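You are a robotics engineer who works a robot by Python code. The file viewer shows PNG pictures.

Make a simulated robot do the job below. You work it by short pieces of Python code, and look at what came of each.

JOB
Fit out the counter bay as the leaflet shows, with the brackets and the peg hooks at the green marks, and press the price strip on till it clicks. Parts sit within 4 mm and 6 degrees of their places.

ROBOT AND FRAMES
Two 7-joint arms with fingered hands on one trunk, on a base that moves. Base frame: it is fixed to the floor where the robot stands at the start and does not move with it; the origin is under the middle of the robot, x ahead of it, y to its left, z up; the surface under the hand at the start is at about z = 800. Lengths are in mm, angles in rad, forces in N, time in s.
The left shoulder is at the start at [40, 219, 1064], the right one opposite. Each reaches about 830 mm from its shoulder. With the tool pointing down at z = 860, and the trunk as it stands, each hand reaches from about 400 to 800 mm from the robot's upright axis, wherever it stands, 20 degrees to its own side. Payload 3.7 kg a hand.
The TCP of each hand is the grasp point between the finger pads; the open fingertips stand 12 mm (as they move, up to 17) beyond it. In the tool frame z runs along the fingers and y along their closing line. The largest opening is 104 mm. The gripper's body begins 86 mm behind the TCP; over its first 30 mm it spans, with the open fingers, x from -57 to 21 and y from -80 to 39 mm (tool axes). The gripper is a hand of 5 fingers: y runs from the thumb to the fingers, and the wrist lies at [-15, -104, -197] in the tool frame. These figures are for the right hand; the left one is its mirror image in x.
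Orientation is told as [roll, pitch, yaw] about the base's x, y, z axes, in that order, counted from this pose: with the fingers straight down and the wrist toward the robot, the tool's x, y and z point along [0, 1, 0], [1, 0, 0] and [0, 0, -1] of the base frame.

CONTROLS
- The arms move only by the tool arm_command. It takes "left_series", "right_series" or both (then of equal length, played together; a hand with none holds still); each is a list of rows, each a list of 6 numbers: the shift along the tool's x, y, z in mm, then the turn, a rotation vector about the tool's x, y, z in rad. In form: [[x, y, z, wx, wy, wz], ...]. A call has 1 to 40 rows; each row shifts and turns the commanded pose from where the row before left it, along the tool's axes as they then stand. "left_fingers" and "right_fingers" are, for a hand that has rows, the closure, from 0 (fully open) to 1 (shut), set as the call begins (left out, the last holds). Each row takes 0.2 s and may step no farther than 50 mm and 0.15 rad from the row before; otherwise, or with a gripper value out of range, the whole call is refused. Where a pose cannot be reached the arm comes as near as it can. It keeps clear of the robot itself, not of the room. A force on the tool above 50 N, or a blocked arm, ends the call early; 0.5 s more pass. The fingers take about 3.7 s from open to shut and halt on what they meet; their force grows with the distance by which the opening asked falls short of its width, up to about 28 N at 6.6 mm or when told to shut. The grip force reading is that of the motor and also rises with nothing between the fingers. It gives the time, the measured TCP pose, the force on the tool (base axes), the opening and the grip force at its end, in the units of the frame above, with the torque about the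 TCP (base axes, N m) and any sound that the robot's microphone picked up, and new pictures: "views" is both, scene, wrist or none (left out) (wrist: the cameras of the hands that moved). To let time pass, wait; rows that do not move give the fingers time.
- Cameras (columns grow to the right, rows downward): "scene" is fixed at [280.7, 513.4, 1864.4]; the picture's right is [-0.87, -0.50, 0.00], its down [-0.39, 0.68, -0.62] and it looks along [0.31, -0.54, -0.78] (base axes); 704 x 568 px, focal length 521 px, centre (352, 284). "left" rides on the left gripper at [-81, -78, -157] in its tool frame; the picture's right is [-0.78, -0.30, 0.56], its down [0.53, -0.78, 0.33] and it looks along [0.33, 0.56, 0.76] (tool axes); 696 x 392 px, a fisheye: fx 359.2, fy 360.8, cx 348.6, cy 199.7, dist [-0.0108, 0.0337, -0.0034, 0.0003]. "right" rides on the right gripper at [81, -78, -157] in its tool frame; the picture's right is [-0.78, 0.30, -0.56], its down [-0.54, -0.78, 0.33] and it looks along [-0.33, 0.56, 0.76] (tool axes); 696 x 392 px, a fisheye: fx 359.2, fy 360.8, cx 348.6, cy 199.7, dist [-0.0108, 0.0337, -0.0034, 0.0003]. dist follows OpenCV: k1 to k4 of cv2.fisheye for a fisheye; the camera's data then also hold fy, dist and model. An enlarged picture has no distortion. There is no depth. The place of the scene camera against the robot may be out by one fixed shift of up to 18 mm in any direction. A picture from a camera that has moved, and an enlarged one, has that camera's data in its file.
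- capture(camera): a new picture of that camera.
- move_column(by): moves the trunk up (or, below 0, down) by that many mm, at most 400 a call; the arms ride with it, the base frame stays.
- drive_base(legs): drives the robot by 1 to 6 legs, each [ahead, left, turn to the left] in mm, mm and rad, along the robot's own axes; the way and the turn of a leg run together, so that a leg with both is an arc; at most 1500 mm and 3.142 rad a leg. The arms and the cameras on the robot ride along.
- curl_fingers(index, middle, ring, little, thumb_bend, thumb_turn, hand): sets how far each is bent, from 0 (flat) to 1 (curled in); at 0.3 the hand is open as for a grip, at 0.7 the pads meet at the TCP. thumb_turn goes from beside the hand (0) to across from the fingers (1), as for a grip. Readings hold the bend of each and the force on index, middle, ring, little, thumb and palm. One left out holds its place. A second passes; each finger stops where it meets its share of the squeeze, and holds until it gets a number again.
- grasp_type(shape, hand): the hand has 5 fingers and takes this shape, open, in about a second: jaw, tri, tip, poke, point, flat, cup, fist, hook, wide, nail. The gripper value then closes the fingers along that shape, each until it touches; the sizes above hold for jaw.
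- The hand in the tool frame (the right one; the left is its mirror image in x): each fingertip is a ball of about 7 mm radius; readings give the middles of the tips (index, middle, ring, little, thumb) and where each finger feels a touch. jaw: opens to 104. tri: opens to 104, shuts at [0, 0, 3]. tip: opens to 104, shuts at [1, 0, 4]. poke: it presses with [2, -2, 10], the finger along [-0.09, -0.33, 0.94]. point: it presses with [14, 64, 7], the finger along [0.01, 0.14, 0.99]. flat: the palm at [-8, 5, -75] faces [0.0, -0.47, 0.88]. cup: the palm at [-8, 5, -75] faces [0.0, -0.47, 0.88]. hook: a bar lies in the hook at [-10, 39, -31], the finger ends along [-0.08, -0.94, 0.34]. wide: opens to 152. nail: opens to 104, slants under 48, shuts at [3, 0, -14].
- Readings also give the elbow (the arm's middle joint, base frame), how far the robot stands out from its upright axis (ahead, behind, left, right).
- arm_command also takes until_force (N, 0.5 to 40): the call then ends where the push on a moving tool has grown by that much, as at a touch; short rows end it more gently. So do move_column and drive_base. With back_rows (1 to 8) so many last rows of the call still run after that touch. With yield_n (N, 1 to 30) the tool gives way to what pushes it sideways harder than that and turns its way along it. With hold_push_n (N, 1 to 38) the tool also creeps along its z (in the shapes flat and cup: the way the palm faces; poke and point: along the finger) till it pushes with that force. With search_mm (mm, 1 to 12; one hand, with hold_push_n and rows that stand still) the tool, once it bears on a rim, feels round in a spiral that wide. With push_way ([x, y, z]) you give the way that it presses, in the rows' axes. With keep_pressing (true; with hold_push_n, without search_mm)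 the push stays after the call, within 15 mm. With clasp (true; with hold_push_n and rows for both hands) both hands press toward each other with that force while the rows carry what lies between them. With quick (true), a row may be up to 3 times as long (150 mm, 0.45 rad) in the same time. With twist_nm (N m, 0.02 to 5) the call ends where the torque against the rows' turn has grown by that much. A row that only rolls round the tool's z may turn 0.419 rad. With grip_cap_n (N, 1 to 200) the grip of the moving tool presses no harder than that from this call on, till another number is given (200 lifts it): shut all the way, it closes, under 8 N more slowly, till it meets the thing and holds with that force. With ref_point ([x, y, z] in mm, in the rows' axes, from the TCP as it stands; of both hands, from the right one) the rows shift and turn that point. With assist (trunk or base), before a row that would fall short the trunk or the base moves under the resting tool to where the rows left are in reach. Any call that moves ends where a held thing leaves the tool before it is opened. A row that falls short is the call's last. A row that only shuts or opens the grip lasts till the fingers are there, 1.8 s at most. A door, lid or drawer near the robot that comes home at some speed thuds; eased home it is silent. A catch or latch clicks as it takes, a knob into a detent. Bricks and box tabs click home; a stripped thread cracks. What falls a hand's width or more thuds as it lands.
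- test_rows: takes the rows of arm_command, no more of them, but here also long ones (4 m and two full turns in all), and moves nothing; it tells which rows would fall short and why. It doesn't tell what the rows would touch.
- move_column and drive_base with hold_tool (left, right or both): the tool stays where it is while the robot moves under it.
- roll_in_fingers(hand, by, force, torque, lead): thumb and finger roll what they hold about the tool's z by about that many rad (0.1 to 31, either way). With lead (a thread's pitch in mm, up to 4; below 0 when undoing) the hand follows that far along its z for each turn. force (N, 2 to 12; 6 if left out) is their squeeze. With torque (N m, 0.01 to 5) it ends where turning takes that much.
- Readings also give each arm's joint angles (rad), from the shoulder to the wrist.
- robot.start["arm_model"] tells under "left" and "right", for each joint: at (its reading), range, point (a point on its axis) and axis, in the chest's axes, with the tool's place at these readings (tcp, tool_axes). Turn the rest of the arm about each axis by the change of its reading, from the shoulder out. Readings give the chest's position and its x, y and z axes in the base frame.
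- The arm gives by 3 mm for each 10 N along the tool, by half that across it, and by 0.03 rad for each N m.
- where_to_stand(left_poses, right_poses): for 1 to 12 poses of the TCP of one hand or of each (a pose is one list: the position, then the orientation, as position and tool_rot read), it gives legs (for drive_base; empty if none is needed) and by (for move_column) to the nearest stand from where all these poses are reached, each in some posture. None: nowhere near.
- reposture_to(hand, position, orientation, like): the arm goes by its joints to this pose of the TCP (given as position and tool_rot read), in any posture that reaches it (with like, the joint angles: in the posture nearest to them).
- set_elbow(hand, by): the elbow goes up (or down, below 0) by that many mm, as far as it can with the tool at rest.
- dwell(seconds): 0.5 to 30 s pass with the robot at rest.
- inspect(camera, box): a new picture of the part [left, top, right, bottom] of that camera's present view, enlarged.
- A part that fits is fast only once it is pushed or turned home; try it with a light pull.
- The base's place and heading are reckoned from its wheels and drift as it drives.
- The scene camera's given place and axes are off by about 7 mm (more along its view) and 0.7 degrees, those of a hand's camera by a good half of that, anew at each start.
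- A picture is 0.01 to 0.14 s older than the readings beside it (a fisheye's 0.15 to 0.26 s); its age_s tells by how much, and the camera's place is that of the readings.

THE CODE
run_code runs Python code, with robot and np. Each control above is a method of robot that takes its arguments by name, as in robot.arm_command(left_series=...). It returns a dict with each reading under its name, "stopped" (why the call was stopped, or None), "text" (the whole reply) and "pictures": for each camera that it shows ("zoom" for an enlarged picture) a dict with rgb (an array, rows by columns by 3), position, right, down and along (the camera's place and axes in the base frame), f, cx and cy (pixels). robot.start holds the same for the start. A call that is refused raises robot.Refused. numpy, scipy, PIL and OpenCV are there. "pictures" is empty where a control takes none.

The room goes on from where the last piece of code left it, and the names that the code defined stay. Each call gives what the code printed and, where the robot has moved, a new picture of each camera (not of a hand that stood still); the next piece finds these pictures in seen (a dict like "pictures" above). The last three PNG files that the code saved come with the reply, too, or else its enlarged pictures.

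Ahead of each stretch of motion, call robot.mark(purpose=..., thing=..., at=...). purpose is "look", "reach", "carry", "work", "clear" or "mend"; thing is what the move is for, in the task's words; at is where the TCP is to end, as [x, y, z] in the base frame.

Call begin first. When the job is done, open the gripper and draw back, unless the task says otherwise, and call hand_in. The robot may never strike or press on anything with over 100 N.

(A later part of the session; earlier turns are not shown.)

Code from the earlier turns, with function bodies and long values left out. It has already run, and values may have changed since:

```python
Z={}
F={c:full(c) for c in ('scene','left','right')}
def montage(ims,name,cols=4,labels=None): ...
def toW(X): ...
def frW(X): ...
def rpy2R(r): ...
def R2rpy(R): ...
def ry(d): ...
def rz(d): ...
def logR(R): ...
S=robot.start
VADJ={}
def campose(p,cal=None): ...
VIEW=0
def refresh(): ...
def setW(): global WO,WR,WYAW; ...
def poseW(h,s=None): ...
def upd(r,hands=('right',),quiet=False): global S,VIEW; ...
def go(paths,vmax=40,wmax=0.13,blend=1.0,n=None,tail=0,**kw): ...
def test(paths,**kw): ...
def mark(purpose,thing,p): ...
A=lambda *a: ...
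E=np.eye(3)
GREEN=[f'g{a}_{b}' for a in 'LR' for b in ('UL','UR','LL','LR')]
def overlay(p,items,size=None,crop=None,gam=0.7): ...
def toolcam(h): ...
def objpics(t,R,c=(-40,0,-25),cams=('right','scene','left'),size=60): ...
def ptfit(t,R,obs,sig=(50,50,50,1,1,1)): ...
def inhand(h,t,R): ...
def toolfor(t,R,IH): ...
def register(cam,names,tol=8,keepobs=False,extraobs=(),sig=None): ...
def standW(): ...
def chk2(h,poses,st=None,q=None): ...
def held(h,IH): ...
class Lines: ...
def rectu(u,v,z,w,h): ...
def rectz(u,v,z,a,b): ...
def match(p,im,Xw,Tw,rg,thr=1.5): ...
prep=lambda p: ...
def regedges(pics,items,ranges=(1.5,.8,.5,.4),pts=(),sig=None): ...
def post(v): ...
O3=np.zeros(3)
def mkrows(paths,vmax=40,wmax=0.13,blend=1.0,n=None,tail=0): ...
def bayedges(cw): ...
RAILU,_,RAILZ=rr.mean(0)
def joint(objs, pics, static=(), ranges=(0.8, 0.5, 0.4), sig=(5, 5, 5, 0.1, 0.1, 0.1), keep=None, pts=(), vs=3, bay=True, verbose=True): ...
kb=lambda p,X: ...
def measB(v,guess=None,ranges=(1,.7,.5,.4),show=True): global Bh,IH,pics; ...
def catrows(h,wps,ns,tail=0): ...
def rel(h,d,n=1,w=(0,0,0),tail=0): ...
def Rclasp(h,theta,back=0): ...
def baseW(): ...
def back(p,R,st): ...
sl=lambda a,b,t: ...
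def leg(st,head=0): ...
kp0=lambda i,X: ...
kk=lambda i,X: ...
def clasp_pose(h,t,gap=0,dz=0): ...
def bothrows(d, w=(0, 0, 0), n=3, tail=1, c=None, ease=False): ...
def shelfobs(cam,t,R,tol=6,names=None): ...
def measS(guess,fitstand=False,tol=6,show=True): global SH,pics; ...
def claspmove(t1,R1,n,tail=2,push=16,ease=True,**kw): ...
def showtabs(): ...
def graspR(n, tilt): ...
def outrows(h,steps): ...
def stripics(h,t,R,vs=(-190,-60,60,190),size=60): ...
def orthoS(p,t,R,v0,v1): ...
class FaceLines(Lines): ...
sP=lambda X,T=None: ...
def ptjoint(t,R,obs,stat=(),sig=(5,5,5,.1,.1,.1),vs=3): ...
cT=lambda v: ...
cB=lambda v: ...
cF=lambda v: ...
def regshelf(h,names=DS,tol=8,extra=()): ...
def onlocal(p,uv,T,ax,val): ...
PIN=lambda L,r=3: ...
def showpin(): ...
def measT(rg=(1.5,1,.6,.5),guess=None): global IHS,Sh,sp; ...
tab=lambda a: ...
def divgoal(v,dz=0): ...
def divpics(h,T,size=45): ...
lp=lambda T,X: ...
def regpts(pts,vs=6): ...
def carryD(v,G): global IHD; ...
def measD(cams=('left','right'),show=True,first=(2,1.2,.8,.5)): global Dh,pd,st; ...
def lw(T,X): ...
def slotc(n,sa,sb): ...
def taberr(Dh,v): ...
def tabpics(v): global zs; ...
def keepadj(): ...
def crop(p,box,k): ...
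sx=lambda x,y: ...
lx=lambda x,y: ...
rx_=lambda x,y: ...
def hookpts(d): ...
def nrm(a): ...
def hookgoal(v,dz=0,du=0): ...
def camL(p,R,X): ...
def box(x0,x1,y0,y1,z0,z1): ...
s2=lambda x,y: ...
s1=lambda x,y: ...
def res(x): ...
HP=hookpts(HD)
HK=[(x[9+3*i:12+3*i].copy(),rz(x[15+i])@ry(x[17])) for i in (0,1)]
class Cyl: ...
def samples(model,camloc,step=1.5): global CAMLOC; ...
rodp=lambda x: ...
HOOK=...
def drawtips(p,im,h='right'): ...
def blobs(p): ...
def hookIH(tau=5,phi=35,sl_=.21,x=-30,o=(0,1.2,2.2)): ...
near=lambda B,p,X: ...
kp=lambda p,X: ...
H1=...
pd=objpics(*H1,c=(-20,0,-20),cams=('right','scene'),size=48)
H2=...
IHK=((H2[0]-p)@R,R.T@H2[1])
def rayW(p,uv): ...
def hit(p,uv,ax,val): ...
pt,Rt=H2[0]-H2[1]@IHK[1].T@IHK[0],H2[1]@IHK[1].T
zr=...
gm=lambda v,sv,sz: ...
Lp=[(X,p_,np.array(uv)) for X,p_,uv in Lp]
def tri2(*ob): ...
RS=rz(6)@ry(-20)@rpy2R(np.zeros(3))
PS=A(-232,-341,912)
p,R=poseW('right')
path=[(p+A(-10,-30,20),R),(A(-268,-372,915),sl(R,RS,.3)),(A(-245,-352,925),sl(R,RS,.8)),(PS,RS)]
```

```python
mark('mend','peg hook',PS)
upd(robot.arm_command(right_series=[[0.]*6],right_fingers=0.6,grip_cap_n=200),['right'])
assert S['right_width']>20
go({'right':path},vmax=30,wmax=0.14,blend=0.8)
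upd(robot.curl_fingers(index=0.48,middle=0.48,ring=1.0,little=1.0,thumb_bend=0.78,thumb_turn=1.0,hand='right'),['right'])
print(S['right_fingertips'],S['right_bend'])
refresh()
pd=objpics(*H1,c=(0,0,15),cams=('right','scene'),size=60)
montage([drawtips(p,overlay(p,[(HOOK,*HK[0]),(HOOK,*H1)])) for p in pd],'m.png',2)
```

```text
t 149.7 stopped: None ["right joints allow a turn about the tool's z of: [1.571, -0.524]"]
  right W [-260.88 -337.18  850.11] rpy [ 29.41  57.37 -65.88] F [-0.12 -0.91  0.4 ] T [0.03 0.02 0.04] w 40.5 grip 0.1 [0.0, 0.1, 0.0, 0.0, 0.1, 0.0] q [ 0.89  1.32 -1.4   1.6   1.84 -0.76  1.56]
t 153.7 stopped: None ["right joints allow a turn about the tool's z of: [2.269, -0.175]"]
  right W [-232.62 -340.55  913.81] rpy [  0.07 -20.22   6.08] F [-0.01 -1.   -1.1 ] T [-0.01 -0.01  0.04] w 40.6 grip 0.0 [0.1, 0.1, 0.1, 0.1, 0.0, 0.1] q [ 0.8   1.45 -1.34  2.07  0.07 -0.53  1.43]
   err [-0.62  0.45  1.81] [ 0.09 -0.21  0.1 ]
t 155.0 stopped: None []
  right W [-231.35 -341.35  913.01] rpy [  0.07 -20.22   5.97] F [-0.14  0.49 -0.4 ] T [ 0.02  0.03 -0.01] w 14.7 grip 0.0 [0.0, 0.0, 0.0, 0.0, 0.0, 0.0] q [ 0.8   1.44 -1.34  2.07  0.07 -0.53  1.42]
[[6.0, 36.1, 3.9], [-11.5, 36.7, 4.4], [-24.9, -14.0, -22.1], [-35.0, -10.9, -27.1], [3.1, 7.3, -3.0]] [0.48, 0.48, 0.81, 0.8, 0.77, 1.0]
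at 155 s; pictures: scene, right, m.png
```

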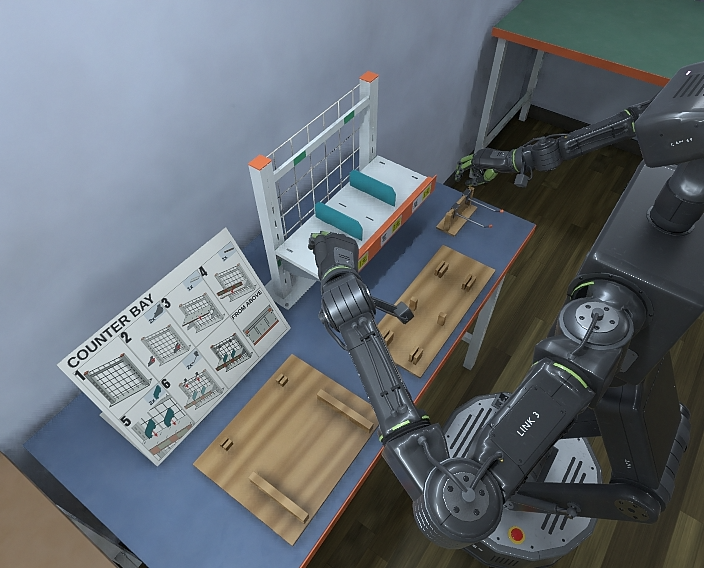

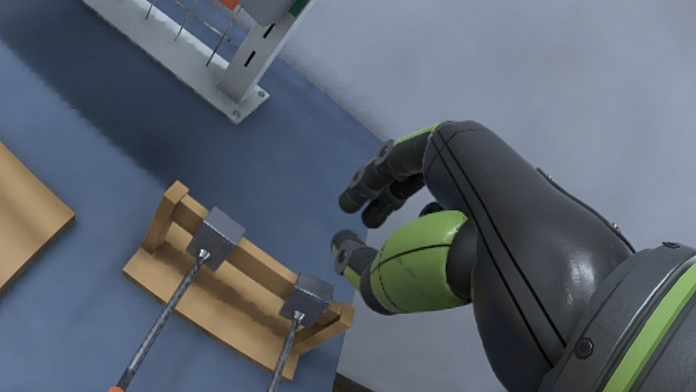

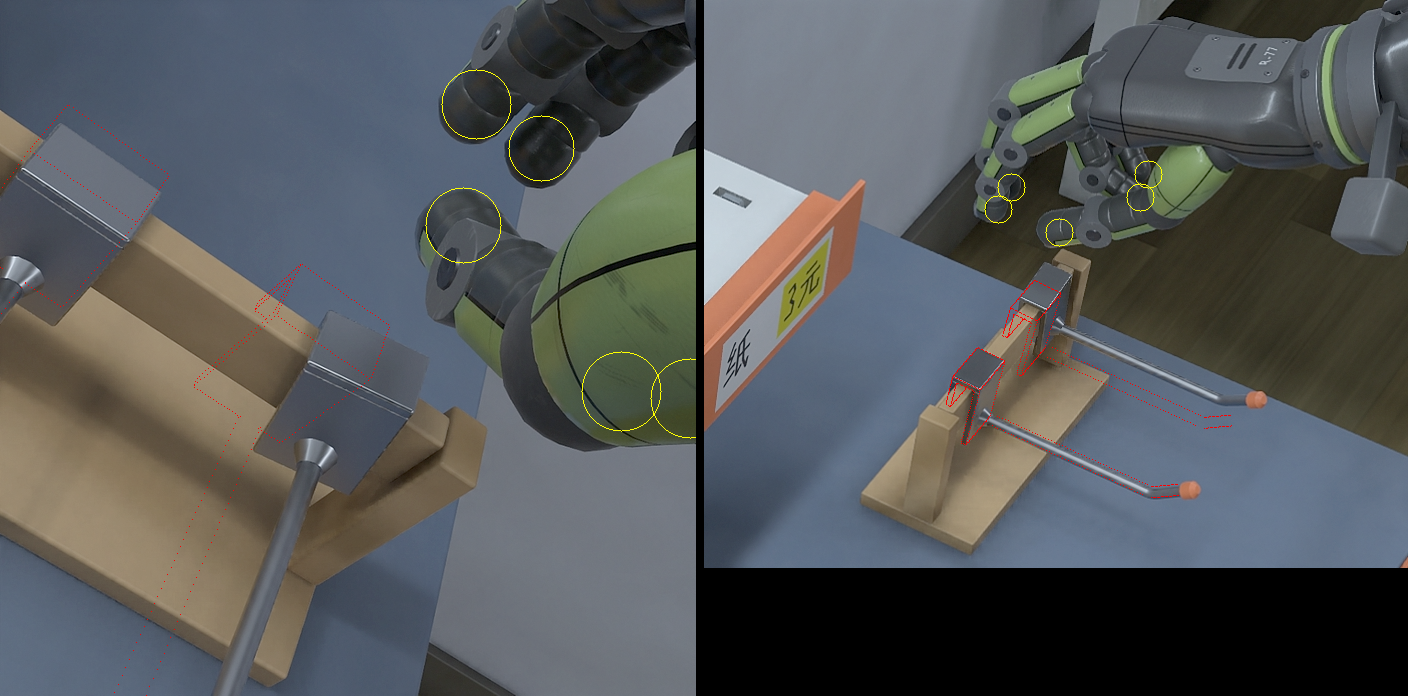

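```python
ob=[(0,'BL',61,122),(0,'BR',162,193),(0,'FR',128,244),(0,'FL',19,170),(0,'fR',55,326)]
p2=objpics(*HK[0],c=(-30,0,-15),cams=('right',),size=60)[0];B=blobs(p2);print(B)
stt=[(lp(HK[i],HP[n]),pd[0],np.array((x_,y_))) for i,n,x_,y_ in ob]
regpts(stt)
obs=[(pd[0],HP[n],uv) for n,uv in [('BL',(331,309)),('BR',(429,358)),('FR',(412,415)),('FL',(307,364)),('fL',(252,449)),('fR',(350,494))]]+[(pd[1],HP['tip'],(1256-704,399.5))]
H3=ptjoint(H1[0]+A(0,-13,0),H1[1],obs,stt,sig=(.5,5,.2,.005,.01,.03))
kp2=lambda p,X:(X[:,2]>-3)|(X[:,0]<1)
H3=joint([(HOOK,*H3)],[pd[0],p2,pd[1]],static=[(HOOK,*HK[0])],pts=stt,bay=False,ranges=(.6,.4,.3),sig=(.5,5,.2,.005,.01,.03),keep=kp2)[0]
montage([drawtips(p,overlay(p,[(HOOK,*HK[0]),(HOOK,*H3)])) for p in pd+[p2]]+[crop({'rgb':drawtips(pd[1],pd[1]['rgb'])},(250,90,480,300),3)],'m.png',2)
pt,Rt=toolcam('right');print(pt,poseW('right')[0])
for nm,a,b in [('DIP',(492,40),(285,188)),('IP',(448,271),(391,236))]: print(nm,((tri2((pd[0],a),(pd[1],b))-pt)@Rt).round(1))
c,d=rayW(pd[1],(308,155));c=(c-pt)@Rt;d=d@Rt;print('PIP',c+d*(19-c[0])/d[0])
```

```text
[array([133.85, 678.55])]
regpts [ 1.04 -3.54  2.17] [-0.01 -0.06 -0.01] [-1.   0.8  0.2  0.4  0.9 -1.   0.6 -0.3 -0.7  0.1]
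pt res 2.9
obj [-227.3  -345.5   875.64] [-12.2   -2.38  -0.29] moved [-0.43  0.16  0.47] [-0.45  0.35 -0.97]
   [(('right', 75), array([ 1.38, -2.37,  2.05]), array([ 0.25, -0.13,  0.14]))]
   [('r', 0, 120, 0.43), ('r', -1, 71, 0.78), ('r', 0, 61, 0.24), ('r', -1, 156, 0.27), ('s', 0, 164, 0.98)]
[-226.55 -338.83  914.57] [-231.35 -341.35  913.01]
DIP [13.3 41.5 -9.5]
IP [ 10.4 -10.  -19.2]
PIP [ 19.    42.46 -38.1 ]
at 155 s; pictures: m.png
```

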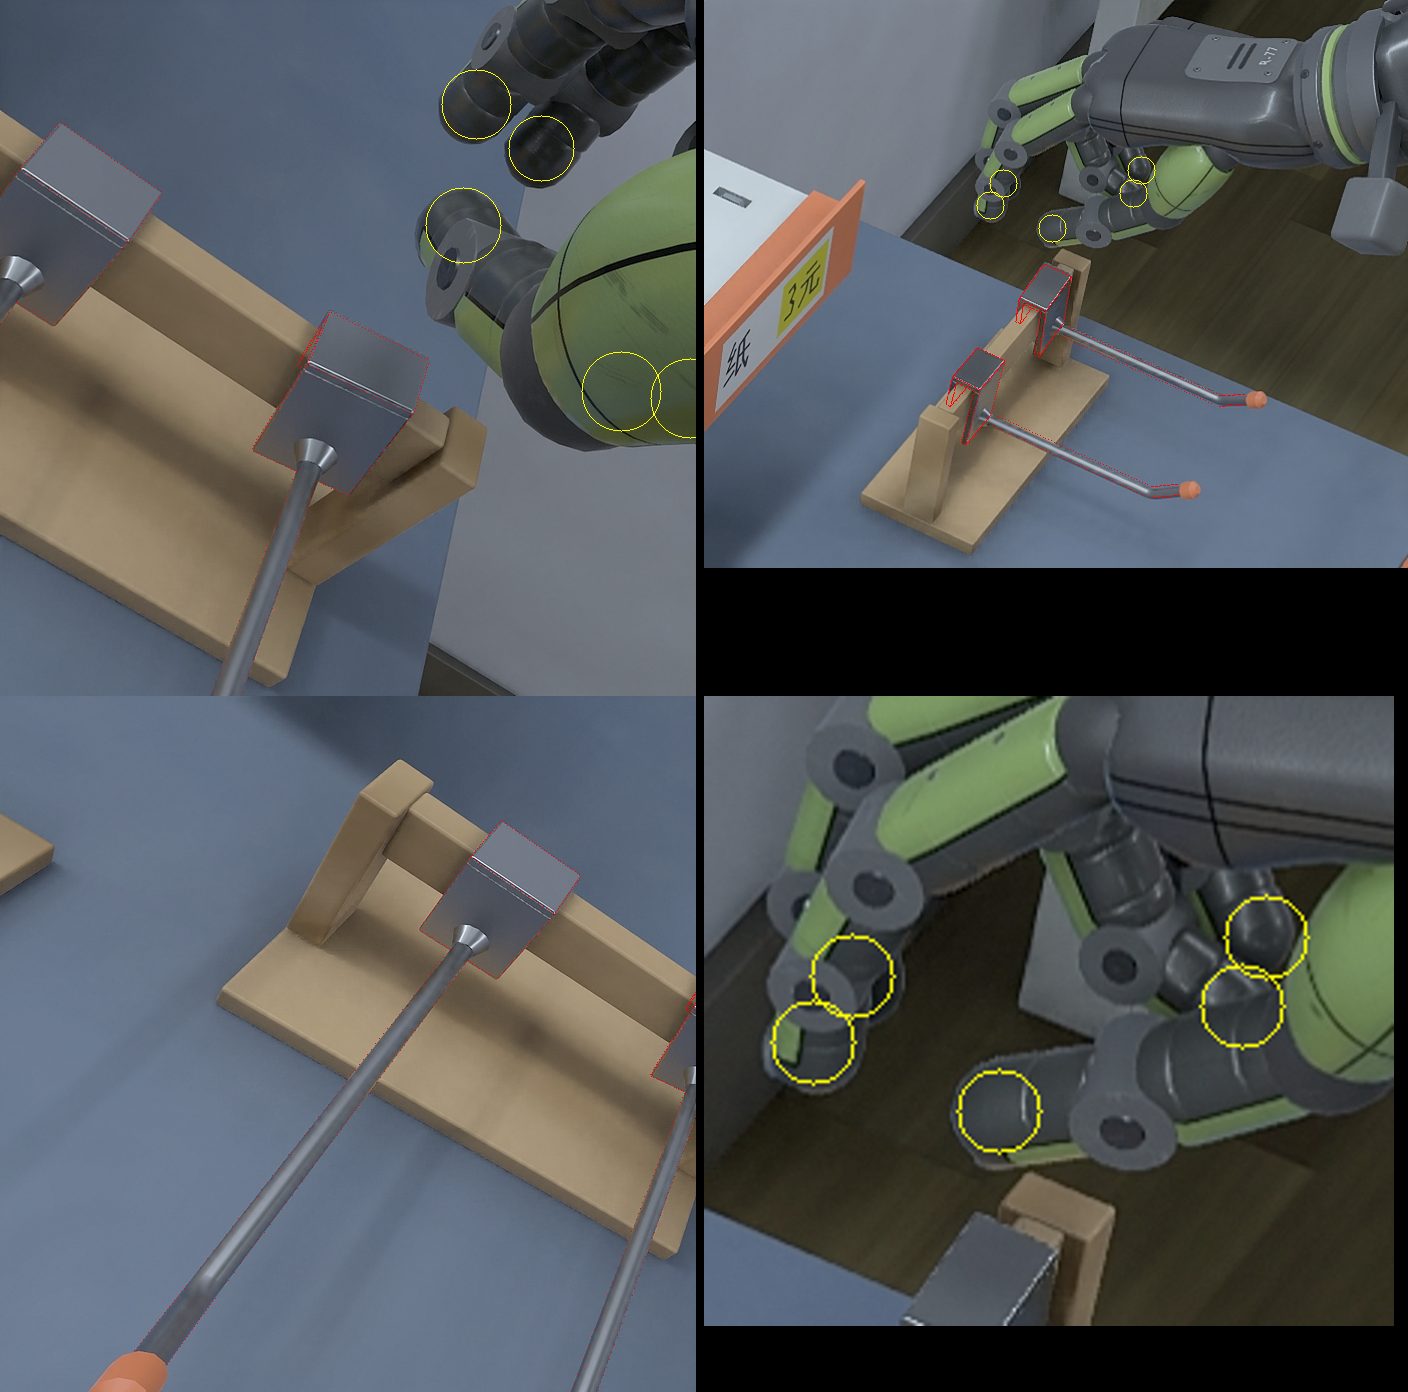

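```python
ex=nrm(A(-4.3,24,6.6));ey=A(1,.18,-.03);ey=nrm(ey-ex*(ey@ex));Rh=np.c_[ex,ey,np.cross(ex,ey)]
IHS0=(A(-2.7,30.3,4.1)-Rh@A(19.7,0,-8),Rh)
GS=toolfor(*H3,IHS0);print(GS[0],np.degrees(R2rpy(GS[1])))
mark('mend','peg hook',GS[0])
upd(robot.curl_fingers(index=0.43,middle=0.44,thumb_bend=0.725,hand='right'),['right'])
print(S['right_fingertips'],S['right_bend'])
tips=np.array(S['right_fingertips']);th=((tips-IHS0[0])@IHS0[1]).round(1);print(th)
assert th[0,0]>25 and th[1,0]>25 and th[4,0]<-10.5
keepadj()
go({'right':[(GS[0]+A(0,0,24),GS[1]),GS]},vmax=14,wmax=0.08,blend=0.6,tail=2,until_force=5)
keepadj()
pd=objpics(*H3,c=(0,0,-5),cams=('right','scene'),size=42);p2=objpics(*HK[0],c=(-30,0,-15),cams=('right',),size=60)[0]
montage([drawtips(p,overlay(p,[(HOOK,*HK[0]),(HOOK,*H3)])) for p in pd+[p2]],'m.png',2)
```

```text
[-237.48 -350.7   864.19] [-17.24 -14.28  13.6 ]
t 156.3 stopped: None []
  right W [-231.36 -341.25  913.01] rpy [  0.07 -20.22   5.97] F [0.04 0.71 0.  ] T [-0.01  0.01  0.02] w 31.2 grip 0.1 [0.0, 0.1, 0.0, 0.0, 0.1, 0.0] q [ 0.8   1.44 -1.34  2.07  0.07 -0.53  1.42]
[[6.1, 41.1, 3.5], [-11.1, 41.1, 3.9], [-23.3, -19.3, -50.7], [-34.1, -19.3, -50.0], [0.8, -4.5, 1.8]] [0.43, 0.44, 0.94, 0.91, 0.73, 1.0]
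[[ 28.3  10.6  -5.4]
 [ 31.3  -6.3  -4.5]
 [-38.2 -27.8  33.9]
 [-36.2 -38.5  34. ]
 [-14.6  -2.9 -14.8]]
t 159.1 stopped: None ["right joints allow a turn about the tool's z of: [2.094, -0.349]"]
  right W [-243.4  -354.17  862.72] rpy [-17.52 -14.08  13.52] F [0.08 0.21 1.2 ] T [0.   0.   0.02] w 31.3 grip 0.1 [0.0, 0.0, 0.0, 0.0, 0.0, 0.0] q [ 0.81  1.33 -1.46  2.05 -0.03 -0.76  1.23]
   err [-5.92 -3.47 -1.46] [-0.31  0.13 -0.15]
at 159 s; pictures: scene, right, m.png
```

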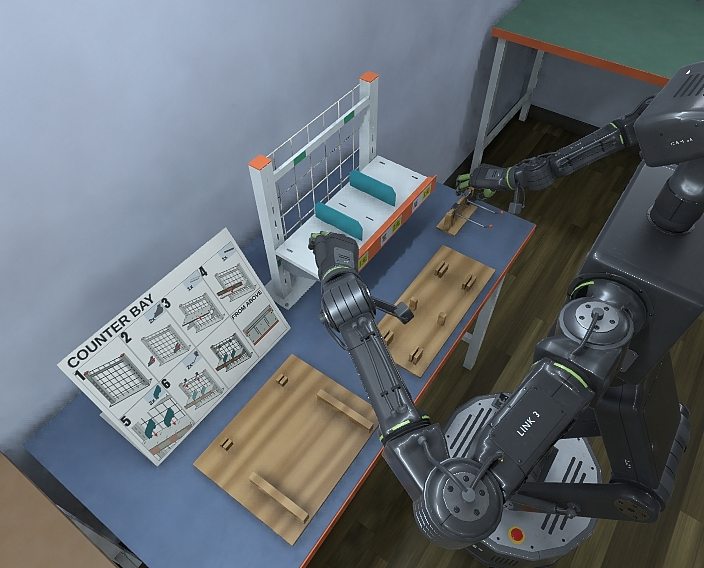

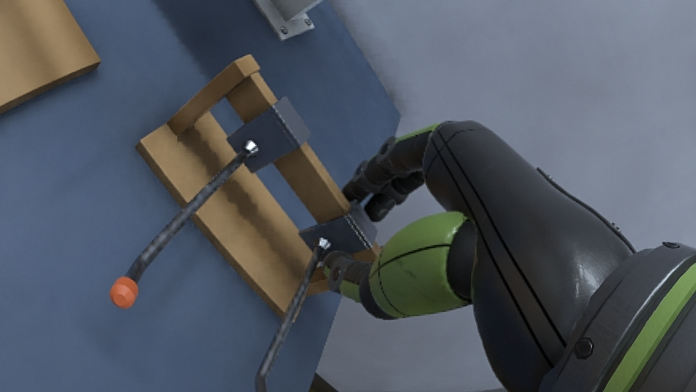

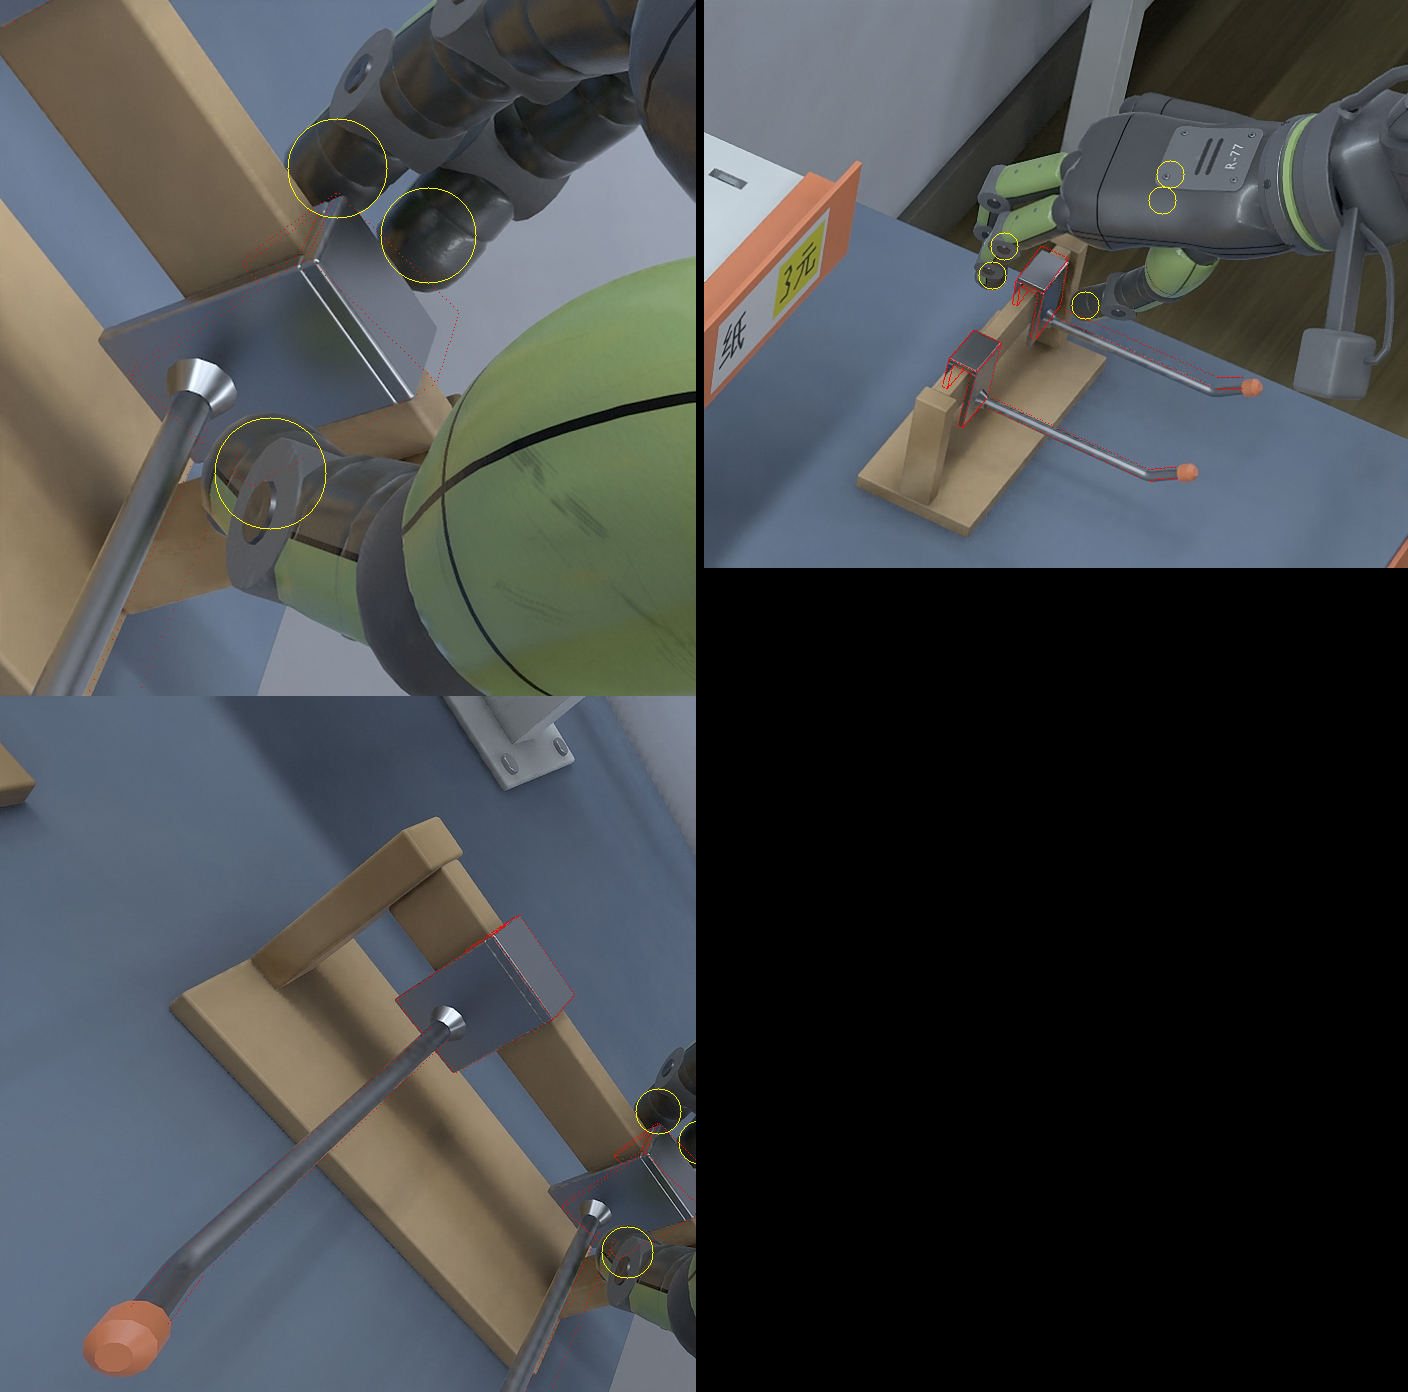

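```python
joint([],[p2],static=[(HOOK,*HK[0])],bay=False,ranges=(.6,.4))
obs=[(pd[0],HP[n],uv) for n,uv in [('BL',(341,196)),('BR',(437,327)),('FR',(414,401)),('FL',(313,264)),('fL',(99,337)),('fR',(197,465))]]+[(pd[1],HP['tip'],(1252-704,387.5))]
H3=ptfit(*H3,obs,sig=(.5,5,2,.2,.01,.03))
H3=joint([(HOOK,*H3)],[pd[0],p2,pd[1]],static=[(HOOK,*HK[0])],bay=False,ranges=(.5,.4,.3),sig=(.5,5,2,.1,.01,.03),keep=kp2)[0]
GS=toolfor(*H3,IHS0);p,R=toolcam('right');print('to go',GS[0]-p,np.degrees(logR(GS[1]@R.T)))
montage([drawtips(p,overlay(p,[(HOOK,*HK[0]),(HOOK,*H3)])) for p in pd],'m.png',2)
```

```text
[(('right', 77), array([ 1.33, -2.64,  2.3 ]), array([ 0.21, -0.03, -0.1 ]))]
   [('r', -1, 190, 0.41)]
pt res [ 2.5 -0.5 -0.3  1.3 -1.2 -0.4 -0.  -0.8 -1.1  4.5  0.8 -1.5 -0.6 -0.8]
obj [-227.77 -346.25  874.3 ] [ 0.19 -2.87 -0.2 ] moved [0.03 0.12 0.  ] [ 0.43  0.13 -0.69]
   [(('right', 77), array([ 1.05, -2.8 ,  3.04]), array([ 0.19,  0.02, -0.05]))]
   [('r', 0, 108, 0.7), ('r', -1, 3, 1.03), ('r', 0, 110, 0.65), ('r', -1, 195, 0.34), ('s', 0, 153, 0.39)]
to go [-0.28  2.5  -1.08] [12.67 -0.51  0.71]
at 159 s; pictures: m.png
```

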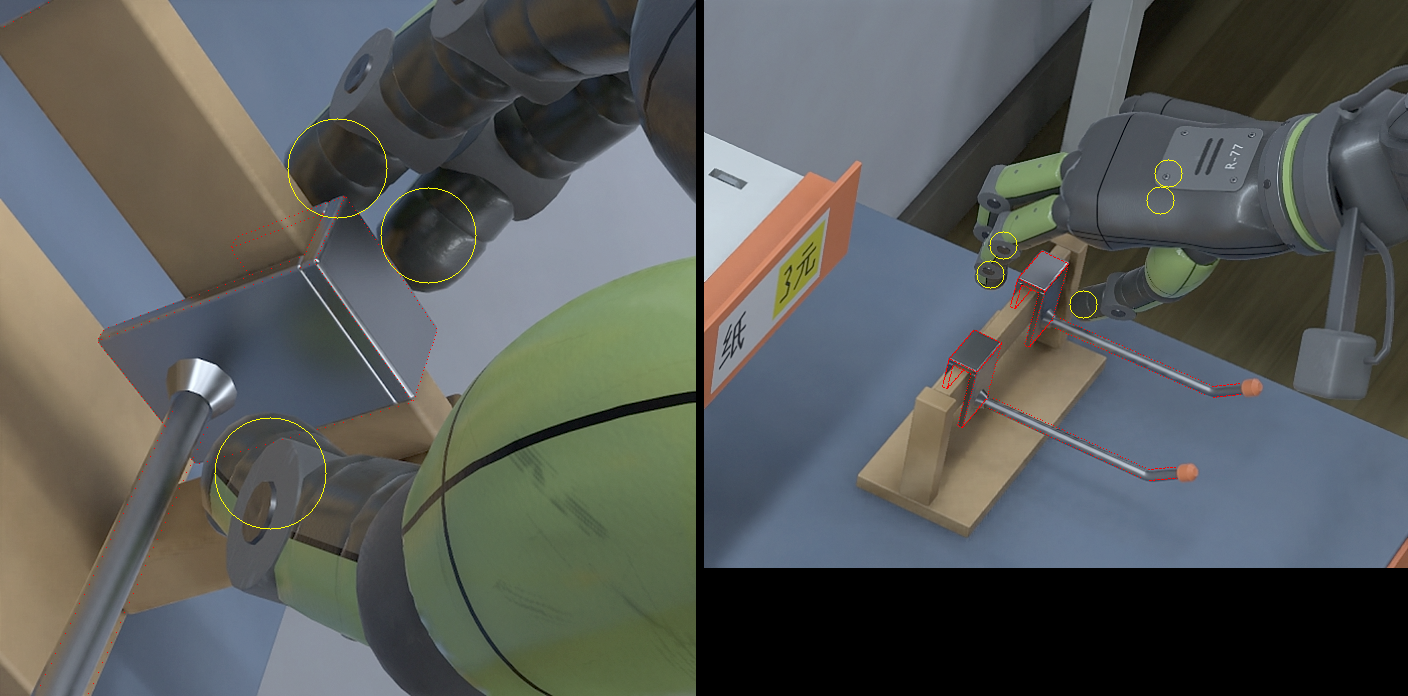

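```python
IHS0=(A(-2.7,30.3,4.1)-Rh@A(19.7,0,-7.3),Rh);GS=toolfor(*H3,IHS0)
upd(robot.arm_command(right_series=catrows('right',[GS],[3])),['right'])
upd(robot.curl_fingers(index=0.528,middle=0.547,thumb_bend=0.783,hand='right'),['right'])
def tipsin(IH):
    print('tips',((np.array(S['right_fingertips'])[[0,1,4]]-IH[0])@IH[1]).round(1).tolist(),'touch',[None if t is None else ((np.array(t)-IH[0])@IH[1]).round(1).tolist() for t in S['right_touch']],S['right_bend'])
tipsin(IHS0)
keepadj()
pd=objpics(*H3,c=(0,0,-5),cams=('right','scene'),size=42);p2=objpics(*HK[0],c=(-30,0,-15),cams=('right',),size=60)[0]
montage([drawtips(p,overlay(p,[(HOOK,*HK[0]),(HOOK,*H3)])) for p in pd+[p2]],'m.png',2)
```

```text
t 160.1 stopped: None ["right joints allow a turn about the tool's z of: [2.443, -0.349]"]
  right W [-242.33 -351.17  863.72] rpy [ -4.97 -17.23  11.  ] F [0.7  0.06 0.  ] T [-0.02 -0.01 -0.01] w 31.3 grip 0.0 [0.0, 0.0, 0.0, 0.1, 0.0, 0.0] q [ 0.76  1.39 -1.42  1.98 -0.07 -0.49  1.43]
t 161.3 stopped: None []
  right W [-241.54 -351.01  863.02] rpy [ -4.97 -17.23  10.95] F [4.5 0.2 0.2] T [0.01 0.03 0.  ] w 11.0 grip 9.3 [6.6, 5.4, 0.1, 0.0, 7.4, 0.0] q [ 0.76  1.39 -1.42  1.98 -0.07 -0.5   1.43]
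tips [[18.3, 8.9, -8.1], [18.4, -9.4, -6.7], [-7.3, 1.6, -5.6]] touch [[14.1, 8.1, -7.5], [13.3, -8.1, -6.2], None, None, [-0.8, 1.5, -6.0]] [0.52, 0.54, 1.0, 1.0, 0.8, 1.0]
at 161 s; pictures: scene, right, m.png
```

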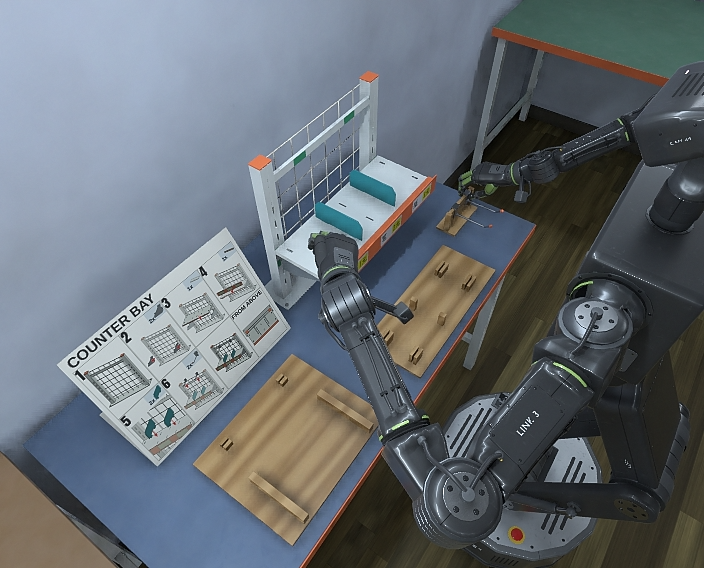

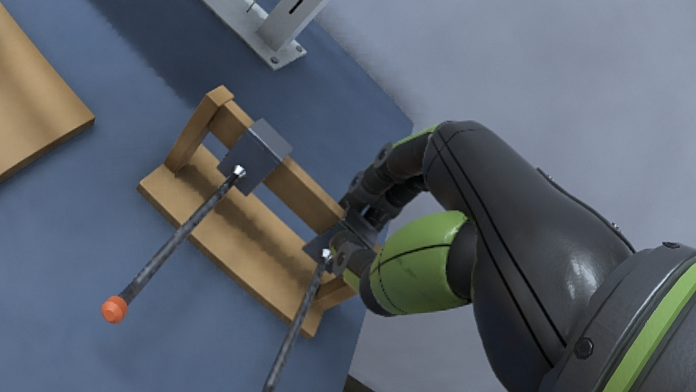

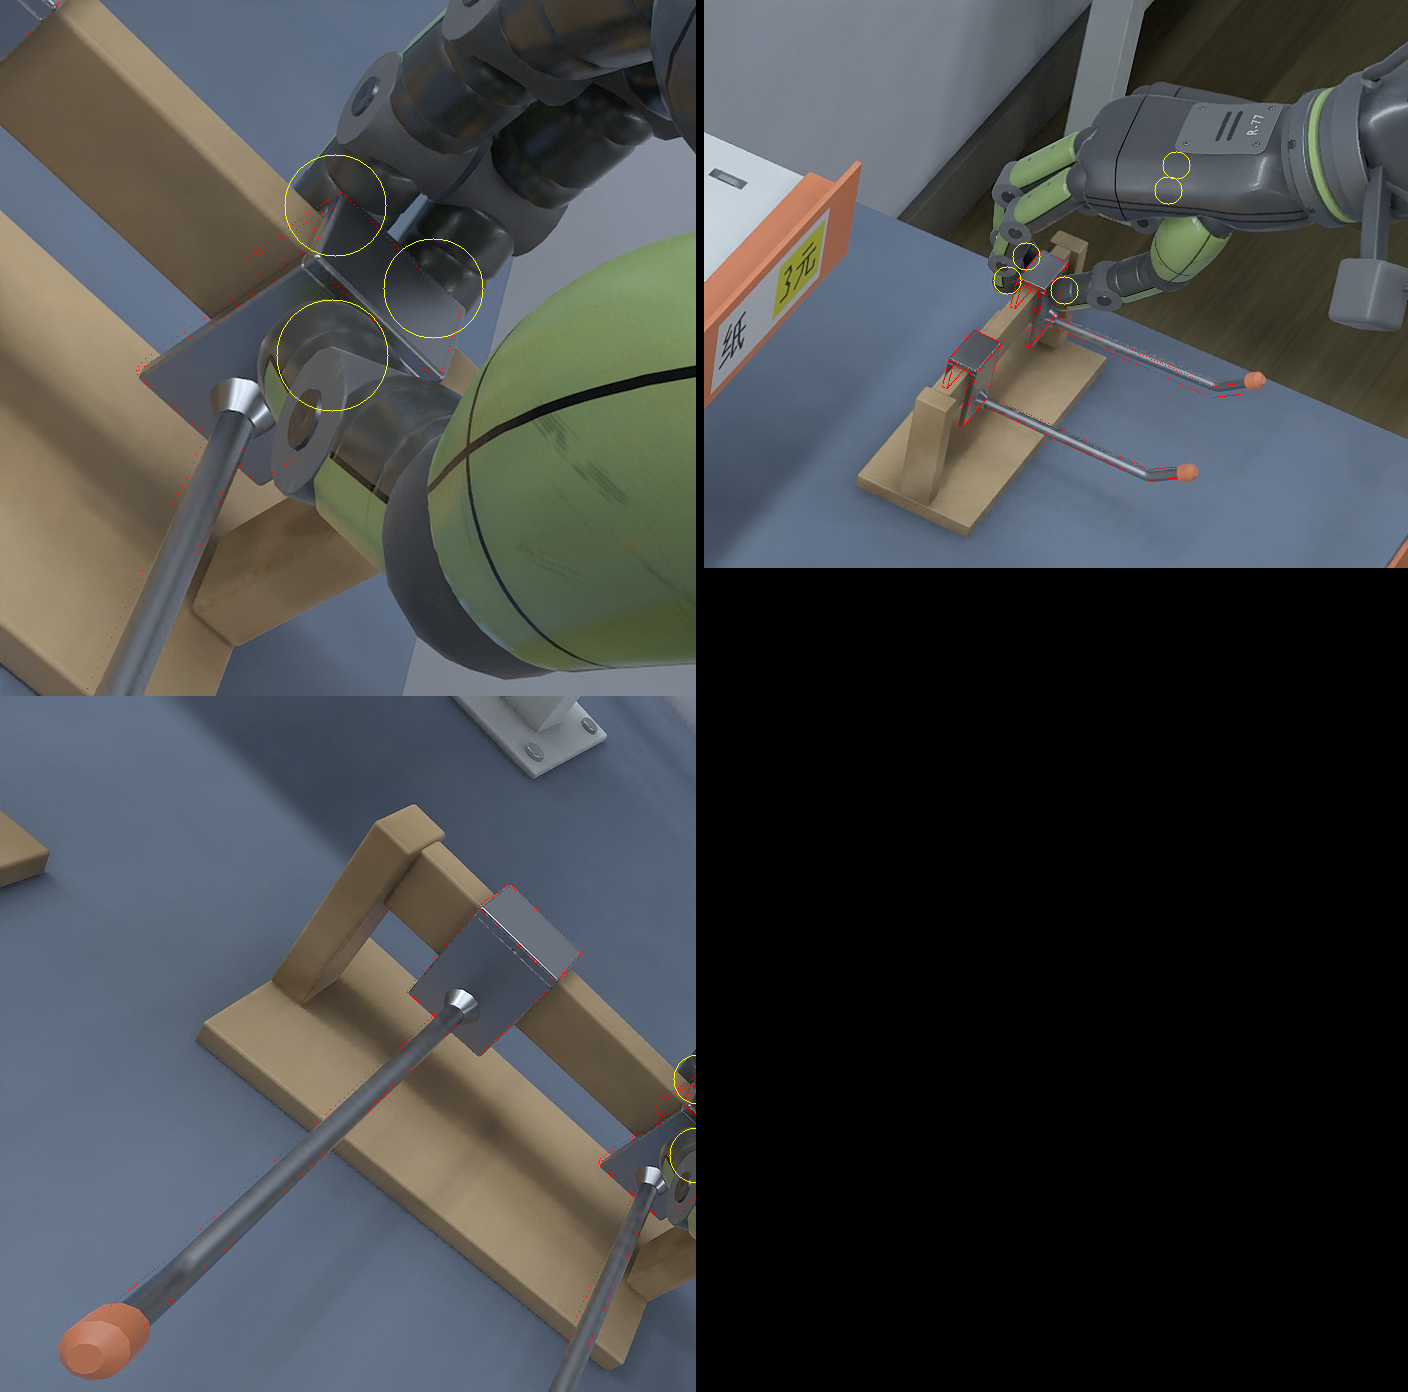

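```python
mark('carry','peg hook',toolfor(*hookgoal(90),IHS0)[0])
upd(robot.arm_command(right_series=rel('right',(1.7,0,0.5),1)),['right'])
tipsin(IHS0)
if np.linalg.norm(S['right_wrist_force'])<2.2 and S['right_finger forces'][4]>6:
    upd(robot.arm_command(right_series=rel('right',(0,0,22),4),until_force=3.5),['right'])
    tipsin(IHS0)
keepadj();g=held('right',IHS0)
pd=objpics(*g,c=(0,0,-5),cams=('right','scene'),size=42);p2=objpics(*HK[0],c=(-30,0,-15),cams=('right',),size=60)[0]
montage([drawtips(p,overlay(p,[(HOOK,*HK[0]),(HOOK,*g)])) for p in pd],'m.png',2)
```

```text
t 161.8 stopped: None ["right joints allow a turn about the tool's z of: [2.443, -0.349]"]
  right W [-241.42 -351.3   862.92] rpy [ -4.97 -17.23  11.  ] F [ 3.08  0.37 -0.1 ] T [-0.05  0.04  0.04] w 10.8 grip 10.6 [6.7, 5.5, 0.0, 0.0, 8.8, 0.0] q [ 0.76  1.39 -1.42  1.98 -0.06 -0.49  1.43]
tips [[18.3, 8.9, -8.1], [18.4, -9.4, -6.7], [-6.5, 0.6, -7.3]] touch [[13.3, 7.9, -7.1], [12.7, -8.7, -6.8], None, None, [-1.5, 1.4, -6.6]] [0.52, 0.54, 1.0, 1.0, 0.8, 1.0]
at 162 s; pictures: scene, m.png
```

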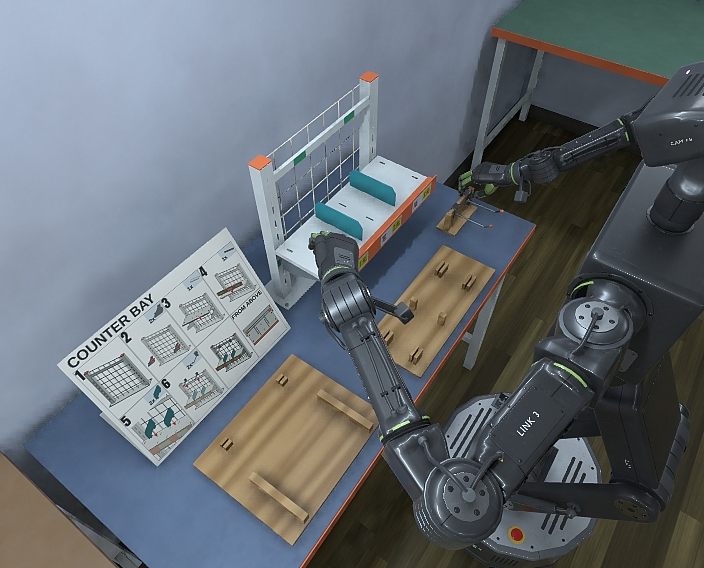

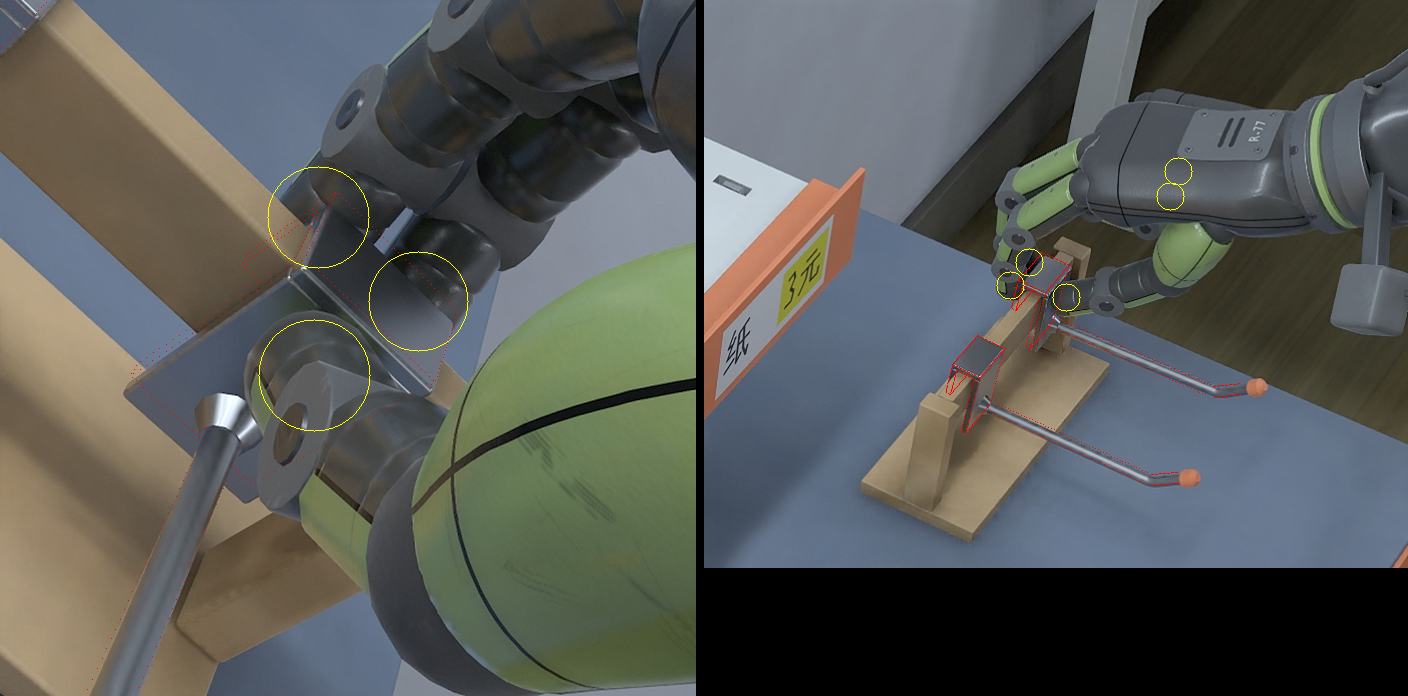

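```python
p,R=toolcam('right')
upd(robot.arm_command(right_series=catrows('right',[(p+A(2,0,1.5),R),(p+A(2.2,0,23),R)],[1,4]),until_force=6),['right'])
tipsin(IHS0)
keepadj();g=held('right',IHS0)
pd=objpics(*g,c=(0,0,-5),cams=('right','scene'),size=42);p2=objpics(*HK[0],c=(-30,0,-15),cams=('right',),size=60)[0]
montage([drawtips(p,overlay(p,[(HOOK,*HK[0]),(HOOK,*g)])) for p in pd],'m.png',2)
```

```text
t 163.3 stopped: None ["right joints allow a turn about the tool's z of: [2.443, -0.175]"]
  right W [-239.72 -351.15  885.92] rpy [ -4.97 -17.12  10.95] F [ 0.42 -0.16 -1.1 ] T [-0.    0.02  0.  ] w 12.3 grip 4.4 [2.0, 1.6, 0.0, 0.0, 4.2, 0.0] q [ 0.82  1.42 -1.41  2.02  0.07 -0.5   1.32]
tips [[16.5, 6.8, -8.5], [17.6, -8.2, -6.4], [-8.7, 0.5, -7.2]] touch [[11.8, 7.4, -7.4], [11.9, -8.6, -6.3], None, None, [-2.3, 0.4, -8.1]] [0.53, 0.55, 1.0, 1.0, 0.81, 1.0]
at 163 s; pictures: scene, right, m.png
```

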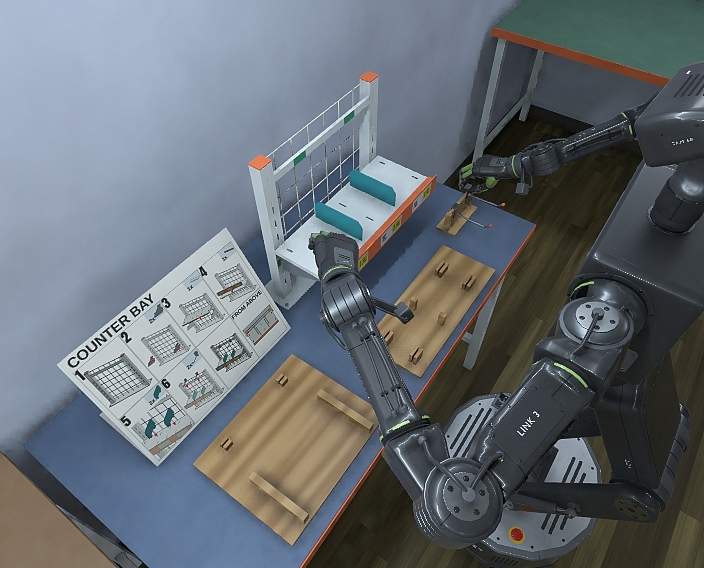

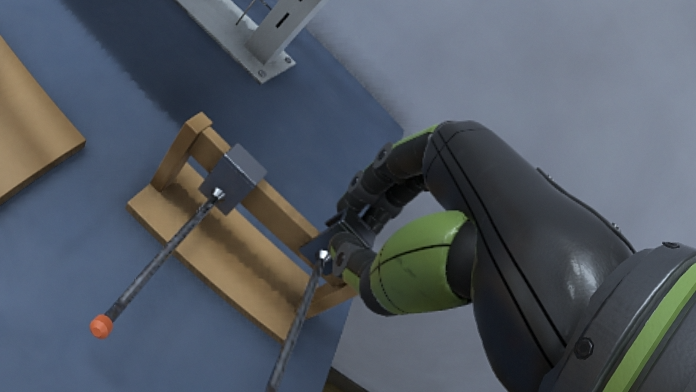

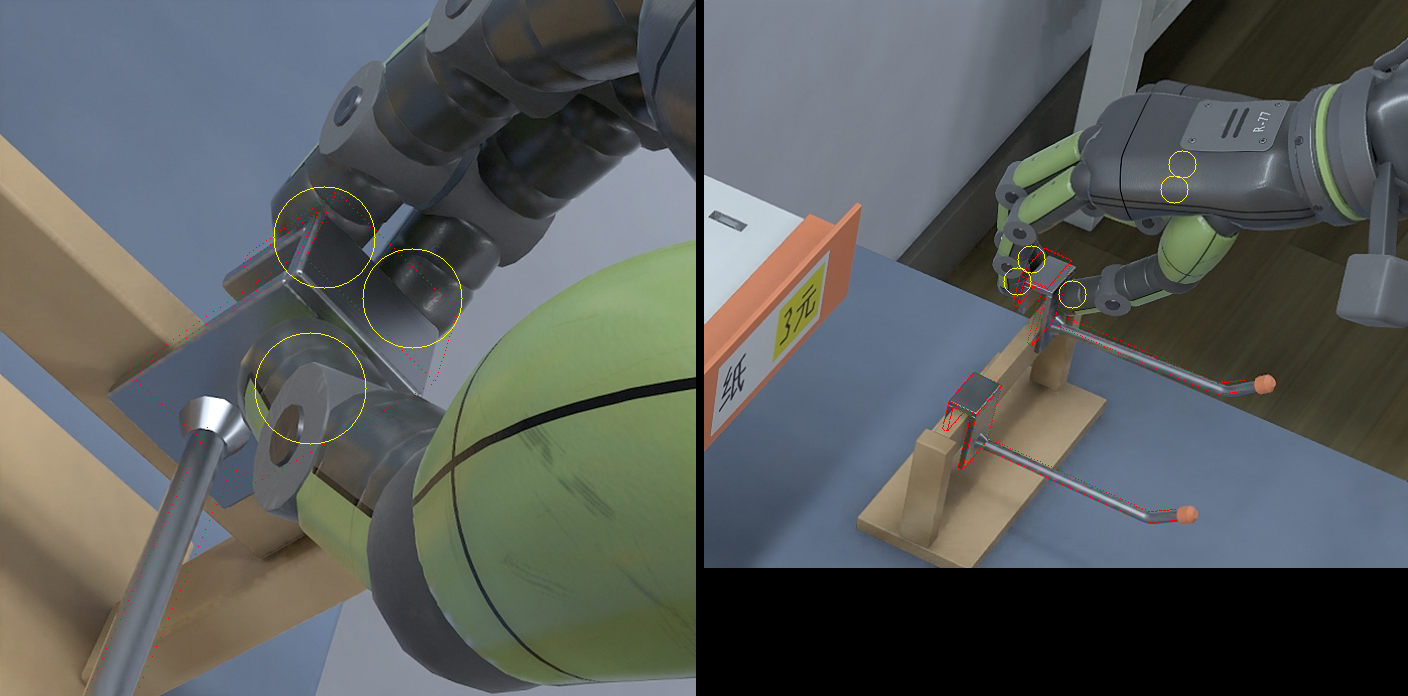

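```python
upd(robot.curl_fingers(index=0.545,middle=0.565,thumb_bend=0.82,hand='right'),['right'])
tipsin(IHS0)
keepadj();g=held('right',IHS0)
pd=objpics(*g,c=(0,0,-5),cams=('right','scene'),size=42);p2=objpics(*HK[0],c=(-30,0,-15),cams=('right',),size=60)[0]
montage([drawtips(p,overlay(p,[(HOOK,*HK[0]),(HOOK,*g)])) for p in pd],'m.png',2)
```

```text
t 164.3 stopped: None []
  right W [-239.57 -351.84  885.22] rpy [ -4.85 -17.06  10.83] F [-3.2  -0.18 -1.7 ] T [-0.01  0.05 -0.03] w 10.4 grip 21.6 [11.3, 9.2, 0.1, 0.1, 23.1, 0.1] q [ 0.82  1.42 -1.41  2.02  0.07 -0.5   1.32]
tips [[19.2, 11.0, -8.3], [19.8, -10.1, -9.2], [-4.0, 2.9, -4.5]] touch [[16.6, 11.3, -4.3], [14.8, -9.6, -7.9], None, None, [0.3, -0.9, -10.0]] [0.5, 0.52, 1.0, 1.0, 0.76, 1.0]
at 164 s; pictures: scene, m.png
```

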